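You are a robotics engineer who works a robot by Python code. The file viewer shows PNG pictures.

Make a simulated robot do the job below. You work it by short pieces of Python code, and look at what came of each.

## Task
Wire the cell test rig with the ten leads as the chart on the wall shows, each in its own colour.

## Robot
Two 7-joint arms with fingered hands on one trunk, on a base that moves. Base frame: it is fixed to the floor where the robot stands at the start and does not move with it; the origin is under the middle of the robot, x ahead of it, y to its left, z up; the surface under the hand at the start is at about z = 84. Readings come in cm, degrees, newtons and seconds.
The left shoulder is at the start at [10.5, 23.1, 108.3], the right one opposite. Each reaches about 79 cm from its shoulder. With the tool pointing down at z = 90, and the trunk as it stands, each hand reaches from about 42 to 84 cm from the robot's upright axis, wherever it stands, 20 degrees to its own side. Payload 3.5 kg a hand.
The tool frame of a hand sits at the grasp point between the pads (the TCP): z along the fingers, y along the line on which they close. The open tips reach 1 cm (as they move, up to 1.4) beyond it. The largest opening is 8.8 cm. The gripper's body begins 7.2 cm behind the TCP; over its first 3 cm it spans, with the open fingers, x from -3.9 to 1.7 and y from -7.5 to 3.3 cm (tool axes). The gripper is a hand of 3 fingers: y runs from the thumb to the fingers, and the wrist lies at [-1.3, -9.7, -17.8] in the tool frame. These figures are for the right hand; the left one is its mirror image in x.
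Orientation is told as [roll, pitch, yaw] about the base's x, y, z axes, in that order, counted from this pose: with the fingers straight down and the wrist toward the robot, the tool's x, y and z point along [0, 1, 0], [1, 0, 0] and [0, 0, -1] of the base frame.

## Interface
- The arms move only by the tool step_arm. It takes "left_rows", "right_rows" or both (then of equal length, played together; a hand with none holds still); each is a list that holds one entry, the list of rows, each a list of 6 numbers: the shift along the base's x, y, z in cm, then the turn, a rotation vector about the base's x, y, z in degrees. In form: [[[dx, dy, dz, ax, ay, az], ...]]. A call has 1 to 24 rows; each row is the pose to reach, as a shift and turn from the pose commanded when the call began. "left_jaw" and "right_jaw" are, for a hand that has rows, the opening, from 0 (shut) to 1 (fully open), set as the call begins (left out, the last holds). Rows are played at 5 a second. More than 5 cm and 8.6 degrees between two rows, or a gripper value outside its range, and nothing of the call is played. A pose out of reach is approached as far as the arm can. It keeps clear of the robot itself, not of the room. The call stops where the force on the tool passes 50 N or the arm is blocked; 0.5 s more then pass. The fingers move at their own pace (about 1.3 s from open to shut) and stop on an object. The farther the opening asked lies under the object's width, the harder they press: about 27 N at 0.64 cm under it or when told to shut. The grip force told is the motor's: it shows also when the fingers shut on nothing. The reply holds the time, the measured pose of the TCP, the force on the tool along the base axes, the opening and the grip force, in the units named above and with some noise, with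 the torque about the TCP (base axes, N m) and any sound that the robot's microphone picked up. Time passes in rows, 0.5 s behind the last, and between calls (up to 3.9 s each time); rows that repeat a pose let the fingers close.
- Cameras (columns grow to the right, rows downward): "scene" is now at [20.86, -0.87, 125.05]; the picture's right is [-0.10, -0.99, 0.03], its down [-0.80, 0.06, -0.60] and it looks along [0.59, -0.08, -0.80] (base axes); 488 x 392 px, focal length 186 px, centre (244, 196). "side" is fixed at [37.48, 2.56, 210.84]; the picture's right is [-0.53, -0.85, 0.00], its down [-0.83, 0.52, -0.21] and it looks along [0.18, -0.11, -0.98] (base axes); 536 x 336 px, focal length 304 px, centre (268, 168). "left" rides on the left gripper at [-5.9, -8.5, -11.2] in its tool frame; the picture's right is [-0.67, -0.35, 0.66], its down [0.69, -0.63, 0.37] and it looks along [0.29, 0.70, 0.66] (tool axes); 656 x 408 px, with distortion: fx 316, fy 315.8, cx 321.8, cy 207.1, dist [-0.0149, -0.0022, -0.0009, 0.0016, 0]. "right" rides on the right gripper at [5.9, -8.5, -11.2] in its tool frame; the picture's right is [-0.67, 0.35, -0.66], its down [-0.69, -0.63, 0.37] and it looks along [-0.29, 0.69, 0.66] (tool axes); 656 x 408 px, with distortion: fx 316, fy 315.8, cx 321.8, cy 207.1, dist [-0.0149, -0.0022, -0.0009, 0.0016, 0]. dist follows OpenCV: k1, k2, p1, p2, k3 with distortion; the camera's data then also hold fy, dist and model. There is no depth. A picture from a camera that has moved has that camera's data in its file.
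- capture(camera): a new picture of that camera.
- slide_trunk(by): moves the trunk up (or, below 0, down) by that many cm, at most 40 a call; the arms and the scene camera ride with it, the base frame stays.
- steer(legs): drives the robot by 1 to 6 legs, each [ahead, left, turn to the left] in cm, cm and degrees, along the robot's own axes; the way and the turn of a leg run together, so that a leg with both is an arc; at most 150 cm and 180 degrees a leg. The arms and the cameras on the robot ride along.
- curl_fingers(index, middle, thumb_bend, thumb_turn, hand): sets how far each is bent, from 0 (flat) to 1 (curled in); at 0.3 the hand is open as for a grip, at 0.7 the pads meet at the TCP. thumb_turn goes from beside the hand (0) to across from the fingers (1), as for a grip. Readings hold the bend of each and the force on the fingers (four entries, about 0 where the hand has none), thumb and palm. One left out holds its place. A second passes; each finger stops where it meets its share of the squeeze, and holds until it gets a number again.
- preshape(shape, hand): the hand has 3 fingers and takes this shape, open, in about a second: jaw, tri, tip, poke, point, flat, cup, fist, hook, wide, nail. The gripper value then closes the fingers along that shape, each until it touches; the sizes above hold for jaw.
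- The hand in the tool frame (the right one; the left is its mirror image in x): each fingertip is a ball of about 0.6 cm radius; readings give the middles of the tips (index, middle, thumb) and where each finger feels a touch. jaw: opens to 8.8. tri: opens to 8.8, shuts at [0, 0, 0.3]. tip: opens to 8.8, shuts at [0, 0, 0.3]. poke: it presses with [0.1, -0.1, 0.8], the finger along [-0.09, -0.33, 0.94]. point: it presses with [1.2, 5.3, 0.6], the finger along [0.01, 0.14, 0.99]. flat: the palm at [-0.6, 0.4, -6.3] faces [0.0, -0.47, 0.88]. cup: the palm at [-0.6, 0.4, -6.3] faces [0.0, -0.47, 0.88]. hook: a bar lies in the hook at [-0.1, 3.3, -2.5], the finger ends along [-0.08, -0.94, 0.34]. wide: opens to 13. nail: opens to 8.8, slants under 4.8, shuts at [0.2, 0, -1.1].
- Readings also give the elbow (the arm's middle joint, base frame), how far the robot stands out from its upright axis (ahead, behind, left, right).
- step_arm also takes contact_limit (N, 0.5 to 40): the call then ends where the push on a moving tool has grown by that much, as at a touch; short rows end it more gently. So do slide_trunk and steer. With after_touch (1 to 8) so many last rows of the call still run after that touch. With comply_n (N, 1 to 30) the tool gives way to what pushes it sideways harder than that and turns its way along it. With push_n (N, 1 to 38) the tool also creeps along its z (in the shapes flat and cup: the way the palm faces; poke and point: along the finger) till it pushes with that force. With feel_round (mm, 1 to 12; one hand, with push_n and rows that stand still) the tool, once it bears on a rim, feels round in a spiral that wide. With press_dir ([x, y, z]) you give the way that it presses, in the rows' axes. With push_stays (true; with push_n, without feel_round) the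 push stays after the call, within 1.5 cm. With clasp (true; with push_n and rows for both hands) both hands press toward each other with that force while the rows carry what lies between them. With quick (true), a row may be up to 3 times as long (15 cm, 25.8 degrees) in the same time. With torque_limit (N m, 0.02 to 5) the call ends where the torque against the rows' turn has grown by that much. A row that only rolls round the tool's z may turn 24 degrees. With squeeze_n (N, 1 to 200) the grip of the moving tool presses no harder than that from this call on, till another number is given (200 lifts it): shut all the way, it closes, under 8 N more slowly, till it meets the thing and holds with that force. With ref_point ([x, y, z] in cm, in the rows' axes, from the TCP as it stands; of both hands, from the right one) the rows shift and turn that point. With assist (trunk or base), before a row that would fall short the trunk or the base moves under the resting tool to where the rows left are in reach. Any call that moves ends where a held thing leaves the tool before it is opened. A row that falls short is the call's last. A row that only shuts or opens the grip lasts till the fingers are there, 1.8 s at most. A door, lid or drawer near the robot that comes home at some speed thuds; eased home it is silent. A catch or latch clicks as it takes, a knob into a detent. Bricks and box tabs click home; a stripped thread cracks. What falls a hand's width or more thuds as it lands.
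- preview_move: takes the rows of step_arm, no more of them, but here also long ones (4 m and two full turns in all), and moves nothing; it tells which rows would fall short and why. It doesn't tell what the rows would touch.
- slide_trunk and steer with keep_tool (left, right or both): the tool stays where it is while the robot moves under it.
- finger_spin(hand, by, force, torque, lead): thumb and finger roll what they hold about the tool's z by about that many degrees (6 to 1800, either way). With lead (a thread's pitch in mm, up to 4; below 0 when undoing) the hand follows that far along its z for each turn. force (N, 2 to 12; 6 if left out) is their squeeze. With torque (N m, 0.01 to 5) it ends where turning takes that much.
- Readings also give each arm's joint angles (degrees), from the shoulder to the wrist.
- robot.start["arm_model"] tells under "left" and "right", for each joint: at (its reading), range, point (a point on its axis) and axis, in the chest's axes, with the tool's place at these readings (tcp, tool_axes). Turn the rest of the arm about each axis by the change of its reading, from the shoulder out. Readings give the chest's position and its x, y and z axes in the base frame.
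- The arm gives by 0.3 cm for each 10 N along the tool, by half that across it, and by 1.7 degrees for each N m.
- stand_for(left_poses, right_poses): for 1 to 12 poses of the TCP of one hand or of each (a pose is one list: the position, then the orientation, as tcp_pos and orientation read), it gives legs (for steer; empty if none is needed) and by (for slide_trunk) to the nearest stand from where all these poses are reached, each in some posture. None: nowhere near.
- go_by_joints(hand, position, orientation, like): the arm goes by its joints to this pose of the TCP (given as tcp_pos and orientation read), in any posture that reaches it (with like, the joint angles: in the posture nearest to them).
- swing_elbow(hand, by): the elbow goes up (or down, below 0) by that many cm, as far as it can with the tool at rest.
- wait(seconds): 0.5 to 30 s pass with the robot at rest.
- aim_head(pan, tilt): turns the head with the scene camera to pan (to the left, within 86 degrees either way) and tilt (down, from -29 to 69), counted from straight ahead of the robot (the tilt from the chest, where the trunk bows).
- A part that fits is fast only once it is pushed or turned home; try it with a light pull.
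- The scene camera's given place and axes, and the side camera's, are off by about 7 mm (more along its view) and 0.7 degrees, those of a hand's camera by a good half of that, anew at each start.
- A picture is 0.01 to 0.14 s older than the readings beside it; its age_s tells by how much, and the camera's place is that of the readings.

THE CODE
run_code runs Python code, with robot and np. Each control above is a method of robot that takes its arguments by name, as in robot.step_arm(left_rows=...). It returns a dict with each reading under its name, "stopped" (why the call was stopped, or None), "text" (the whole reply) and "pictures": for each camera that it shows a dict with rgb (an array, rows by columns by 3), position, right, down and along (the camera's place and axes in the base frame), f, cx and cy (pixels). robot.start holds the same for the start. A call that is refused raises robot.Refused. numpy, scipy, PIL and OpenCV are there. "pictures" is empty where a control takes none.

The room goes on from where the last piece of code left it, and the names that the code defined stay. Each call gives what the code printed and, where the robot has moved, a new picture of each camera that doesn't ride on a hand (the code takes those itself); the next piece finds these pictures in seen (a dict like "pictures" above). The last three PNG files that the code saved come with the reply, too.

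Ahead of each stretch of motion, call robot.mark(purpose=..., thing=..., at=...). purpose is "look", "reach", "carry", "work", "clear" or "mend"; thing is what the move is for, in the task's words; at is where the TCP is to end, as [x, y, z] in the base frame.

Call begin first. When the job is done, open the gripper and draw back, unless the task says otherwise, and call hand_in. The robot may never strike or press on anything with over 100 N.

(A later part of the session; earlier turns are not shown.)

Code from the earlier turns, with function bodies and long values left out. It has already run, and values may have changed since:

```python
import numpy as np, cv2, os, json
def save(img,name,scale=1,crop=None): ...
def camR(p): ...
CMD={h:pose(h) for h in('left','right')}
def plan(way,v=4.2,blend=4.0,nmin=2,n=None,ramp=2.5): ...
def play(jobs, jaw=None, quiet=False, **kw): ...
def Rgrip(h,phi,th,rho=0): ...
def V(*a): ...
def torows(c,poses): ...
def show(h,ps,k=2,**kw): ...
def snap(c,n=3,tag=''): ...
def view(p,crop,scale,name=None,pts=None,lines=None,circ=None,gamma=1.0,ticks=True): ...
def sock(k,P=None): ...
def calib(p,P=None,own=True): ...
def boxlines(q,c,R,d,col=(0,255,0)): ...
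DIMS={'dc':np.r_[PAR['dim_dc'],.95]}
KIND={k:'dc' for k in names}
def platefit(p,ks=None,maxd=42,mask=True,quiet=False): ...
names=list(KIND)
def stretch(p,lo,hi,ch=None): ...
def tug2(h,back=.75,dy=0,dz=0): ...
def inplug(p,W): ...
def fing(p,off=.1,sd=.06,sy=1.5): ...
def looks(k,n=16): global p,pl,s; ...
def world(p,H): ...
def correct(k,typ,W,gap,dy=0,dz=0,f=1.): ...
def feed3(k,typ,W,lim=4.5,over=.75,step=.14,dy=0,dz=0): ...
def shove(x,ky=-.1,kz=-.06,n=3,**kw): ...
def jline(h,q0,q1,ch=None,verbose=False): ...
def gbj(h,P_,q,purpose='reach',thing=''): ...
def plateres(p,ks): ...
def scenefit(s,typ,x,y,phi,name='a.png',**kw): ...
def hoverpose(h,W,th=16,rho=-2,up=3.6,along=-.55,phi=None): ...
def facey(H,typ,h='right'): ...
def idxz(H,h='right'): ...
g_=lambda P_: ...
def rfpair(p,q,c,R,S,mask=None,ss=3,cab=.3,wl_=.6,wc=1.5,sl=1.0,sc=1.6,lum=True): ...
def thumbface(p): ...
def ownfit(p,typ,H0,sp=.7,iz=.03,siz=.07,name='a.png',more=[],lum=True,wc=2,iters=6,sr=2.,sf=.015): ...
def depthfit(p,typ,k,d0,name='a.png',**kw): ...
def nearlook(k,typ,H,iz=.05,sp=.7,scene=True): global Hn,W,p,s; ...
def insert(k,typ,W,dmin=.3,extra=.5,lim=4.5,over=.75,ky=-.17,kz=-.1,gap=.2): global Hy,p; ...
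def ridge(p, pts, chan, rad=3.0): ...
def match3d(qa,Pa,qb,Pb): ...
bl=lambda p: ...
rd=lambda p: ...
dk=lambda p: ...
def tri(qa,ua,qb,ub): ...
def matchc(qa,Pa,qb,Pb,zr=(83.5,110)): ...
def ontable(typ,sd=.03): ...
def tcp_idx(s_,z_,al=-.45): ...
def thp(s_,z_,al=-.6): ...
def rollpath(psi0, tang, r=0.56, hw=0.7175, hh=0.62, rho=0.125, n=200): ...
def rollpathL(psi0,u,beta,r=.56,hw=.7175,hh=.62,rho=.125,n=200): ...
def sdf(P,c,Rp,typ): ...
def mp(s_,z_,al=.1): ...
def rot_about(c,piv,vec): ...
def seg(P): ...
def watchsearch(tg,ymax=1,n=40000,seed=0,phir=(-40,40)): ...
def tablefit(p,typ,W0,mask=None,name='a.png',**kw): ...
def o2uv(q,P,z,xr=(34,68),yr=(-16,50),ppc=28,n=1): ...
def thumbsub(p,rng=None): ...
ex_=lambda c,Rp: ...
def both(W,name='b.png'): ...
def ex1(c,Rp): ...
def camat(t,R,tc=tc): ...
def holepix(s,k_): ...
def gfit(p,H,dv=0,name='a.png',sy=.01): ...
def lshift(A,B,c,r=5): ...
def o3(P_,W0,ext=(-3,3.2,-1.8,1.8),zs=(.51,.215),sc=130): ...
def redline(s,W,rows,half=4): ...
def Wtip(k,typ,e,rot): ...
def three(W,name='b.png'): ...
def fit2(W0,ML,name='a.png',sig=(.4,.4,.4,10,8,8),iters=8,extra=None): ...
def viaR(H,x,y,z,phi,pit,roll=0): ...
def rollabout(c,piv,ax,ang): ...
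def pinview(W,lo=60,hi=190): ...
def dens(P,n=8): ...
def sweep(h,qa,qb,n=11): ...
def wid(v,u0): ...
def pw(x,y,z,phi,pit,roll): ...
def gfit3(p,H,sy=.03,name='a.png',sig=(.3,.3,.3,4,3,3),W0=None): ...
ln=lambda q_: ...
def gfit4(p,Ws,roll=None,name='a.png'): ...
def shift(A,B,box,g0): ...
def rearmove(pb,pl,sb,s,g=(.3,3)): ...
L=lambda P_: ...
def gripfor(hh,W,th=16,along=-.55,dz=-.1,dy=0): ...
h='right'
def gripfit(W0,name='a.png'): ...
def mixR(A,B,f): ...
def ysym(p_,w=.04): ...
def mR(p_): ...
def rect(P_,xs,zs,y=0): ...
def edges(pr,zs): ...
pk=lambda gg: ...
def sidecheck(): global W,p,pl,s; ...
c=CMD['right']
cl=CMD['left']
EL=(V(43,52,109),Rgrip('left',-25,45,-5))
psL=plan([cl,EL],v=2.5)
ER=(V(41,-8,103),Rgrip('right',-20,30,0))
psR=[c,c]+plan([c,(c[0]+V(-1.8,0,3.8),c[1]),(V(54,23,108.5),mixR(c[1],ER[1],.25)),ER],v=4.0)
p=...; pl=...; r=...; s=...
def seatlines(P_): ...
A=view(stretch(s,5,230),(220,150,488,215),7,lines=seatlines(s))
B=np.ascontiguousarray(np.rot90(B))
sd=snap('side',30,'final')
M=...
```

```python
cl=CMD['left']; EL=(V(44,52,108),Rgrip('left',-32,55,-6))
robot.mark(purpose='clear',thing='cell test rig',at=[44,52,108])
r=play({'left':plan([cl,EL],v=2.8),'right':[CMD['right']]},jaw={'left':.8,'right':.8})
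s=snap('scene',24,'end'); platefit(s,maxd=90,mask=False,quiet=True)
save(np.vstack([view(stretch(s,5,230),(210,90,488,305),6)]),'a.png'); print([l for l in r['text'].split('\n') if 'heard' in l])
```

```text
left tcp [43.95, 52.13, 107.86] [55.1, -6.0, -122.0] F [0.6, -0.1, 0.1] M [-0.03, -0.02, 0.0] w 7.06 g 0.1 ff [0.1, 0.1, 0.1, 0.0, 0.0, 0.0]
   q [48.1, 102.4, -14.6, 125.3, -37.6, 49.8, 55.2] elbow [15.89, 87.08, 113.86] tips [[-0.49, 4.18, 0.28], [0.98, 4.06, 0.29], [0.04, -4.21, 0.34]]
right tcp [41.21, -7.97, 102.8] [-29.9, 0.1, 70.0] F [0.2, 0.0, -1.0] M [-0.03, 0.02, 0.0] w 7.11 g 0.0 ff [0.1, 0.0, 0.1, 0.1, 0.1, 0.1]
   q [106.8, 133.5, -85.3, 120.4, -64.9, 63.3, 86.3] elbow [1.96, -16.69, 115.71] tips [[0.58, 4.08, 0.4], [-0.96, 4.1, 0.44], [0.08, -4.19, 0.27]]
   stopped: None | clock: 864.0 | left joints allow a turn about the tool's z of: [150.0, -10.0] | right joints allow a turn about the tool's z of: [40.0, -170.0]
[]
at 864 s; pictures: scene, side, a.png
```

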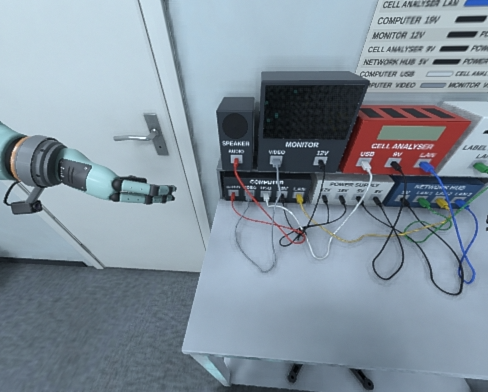

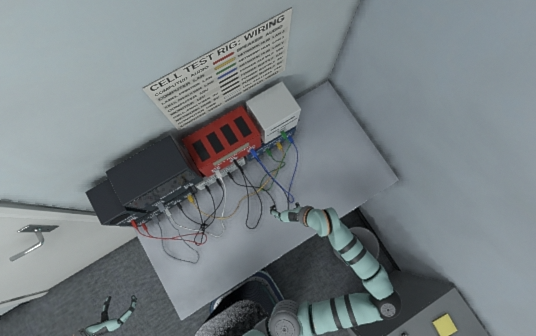

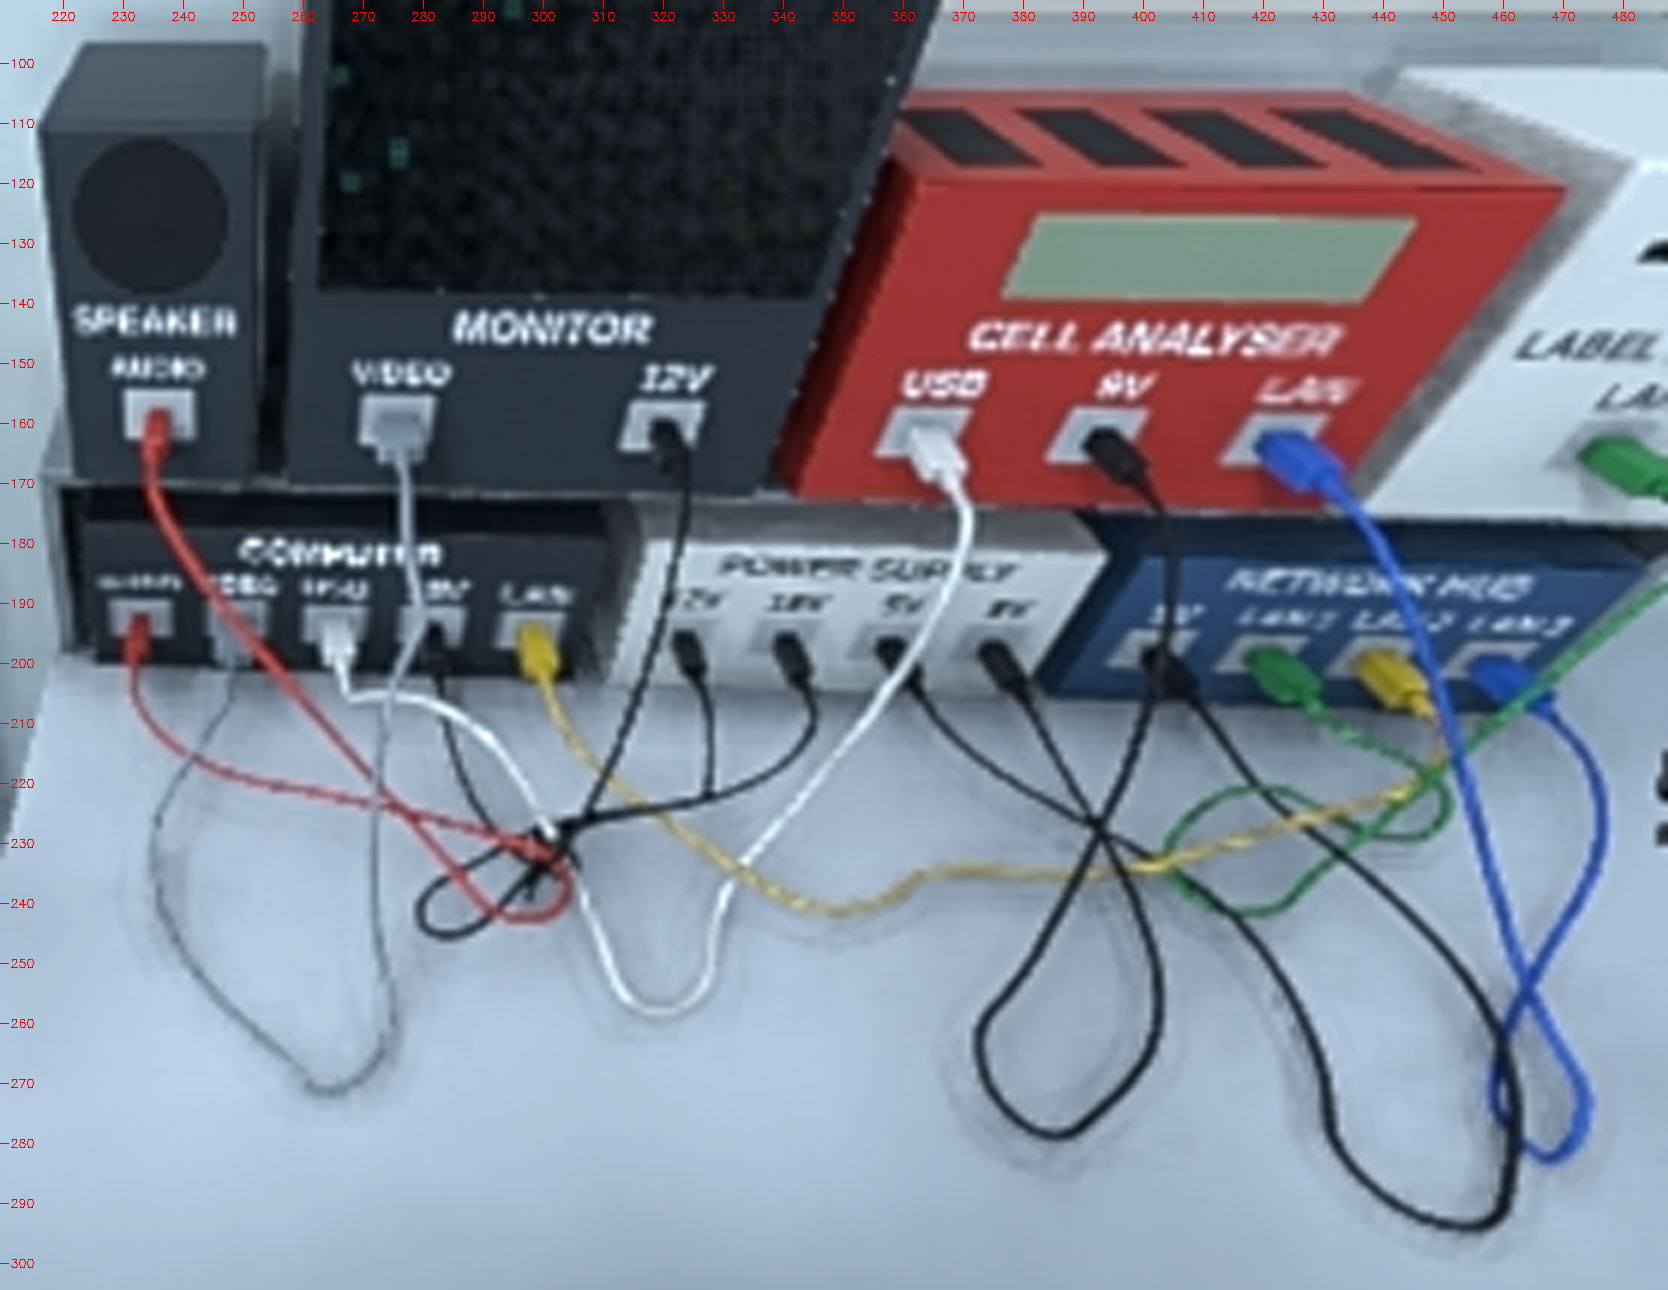

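Request:
hand_in()

```text
Handed in.
```

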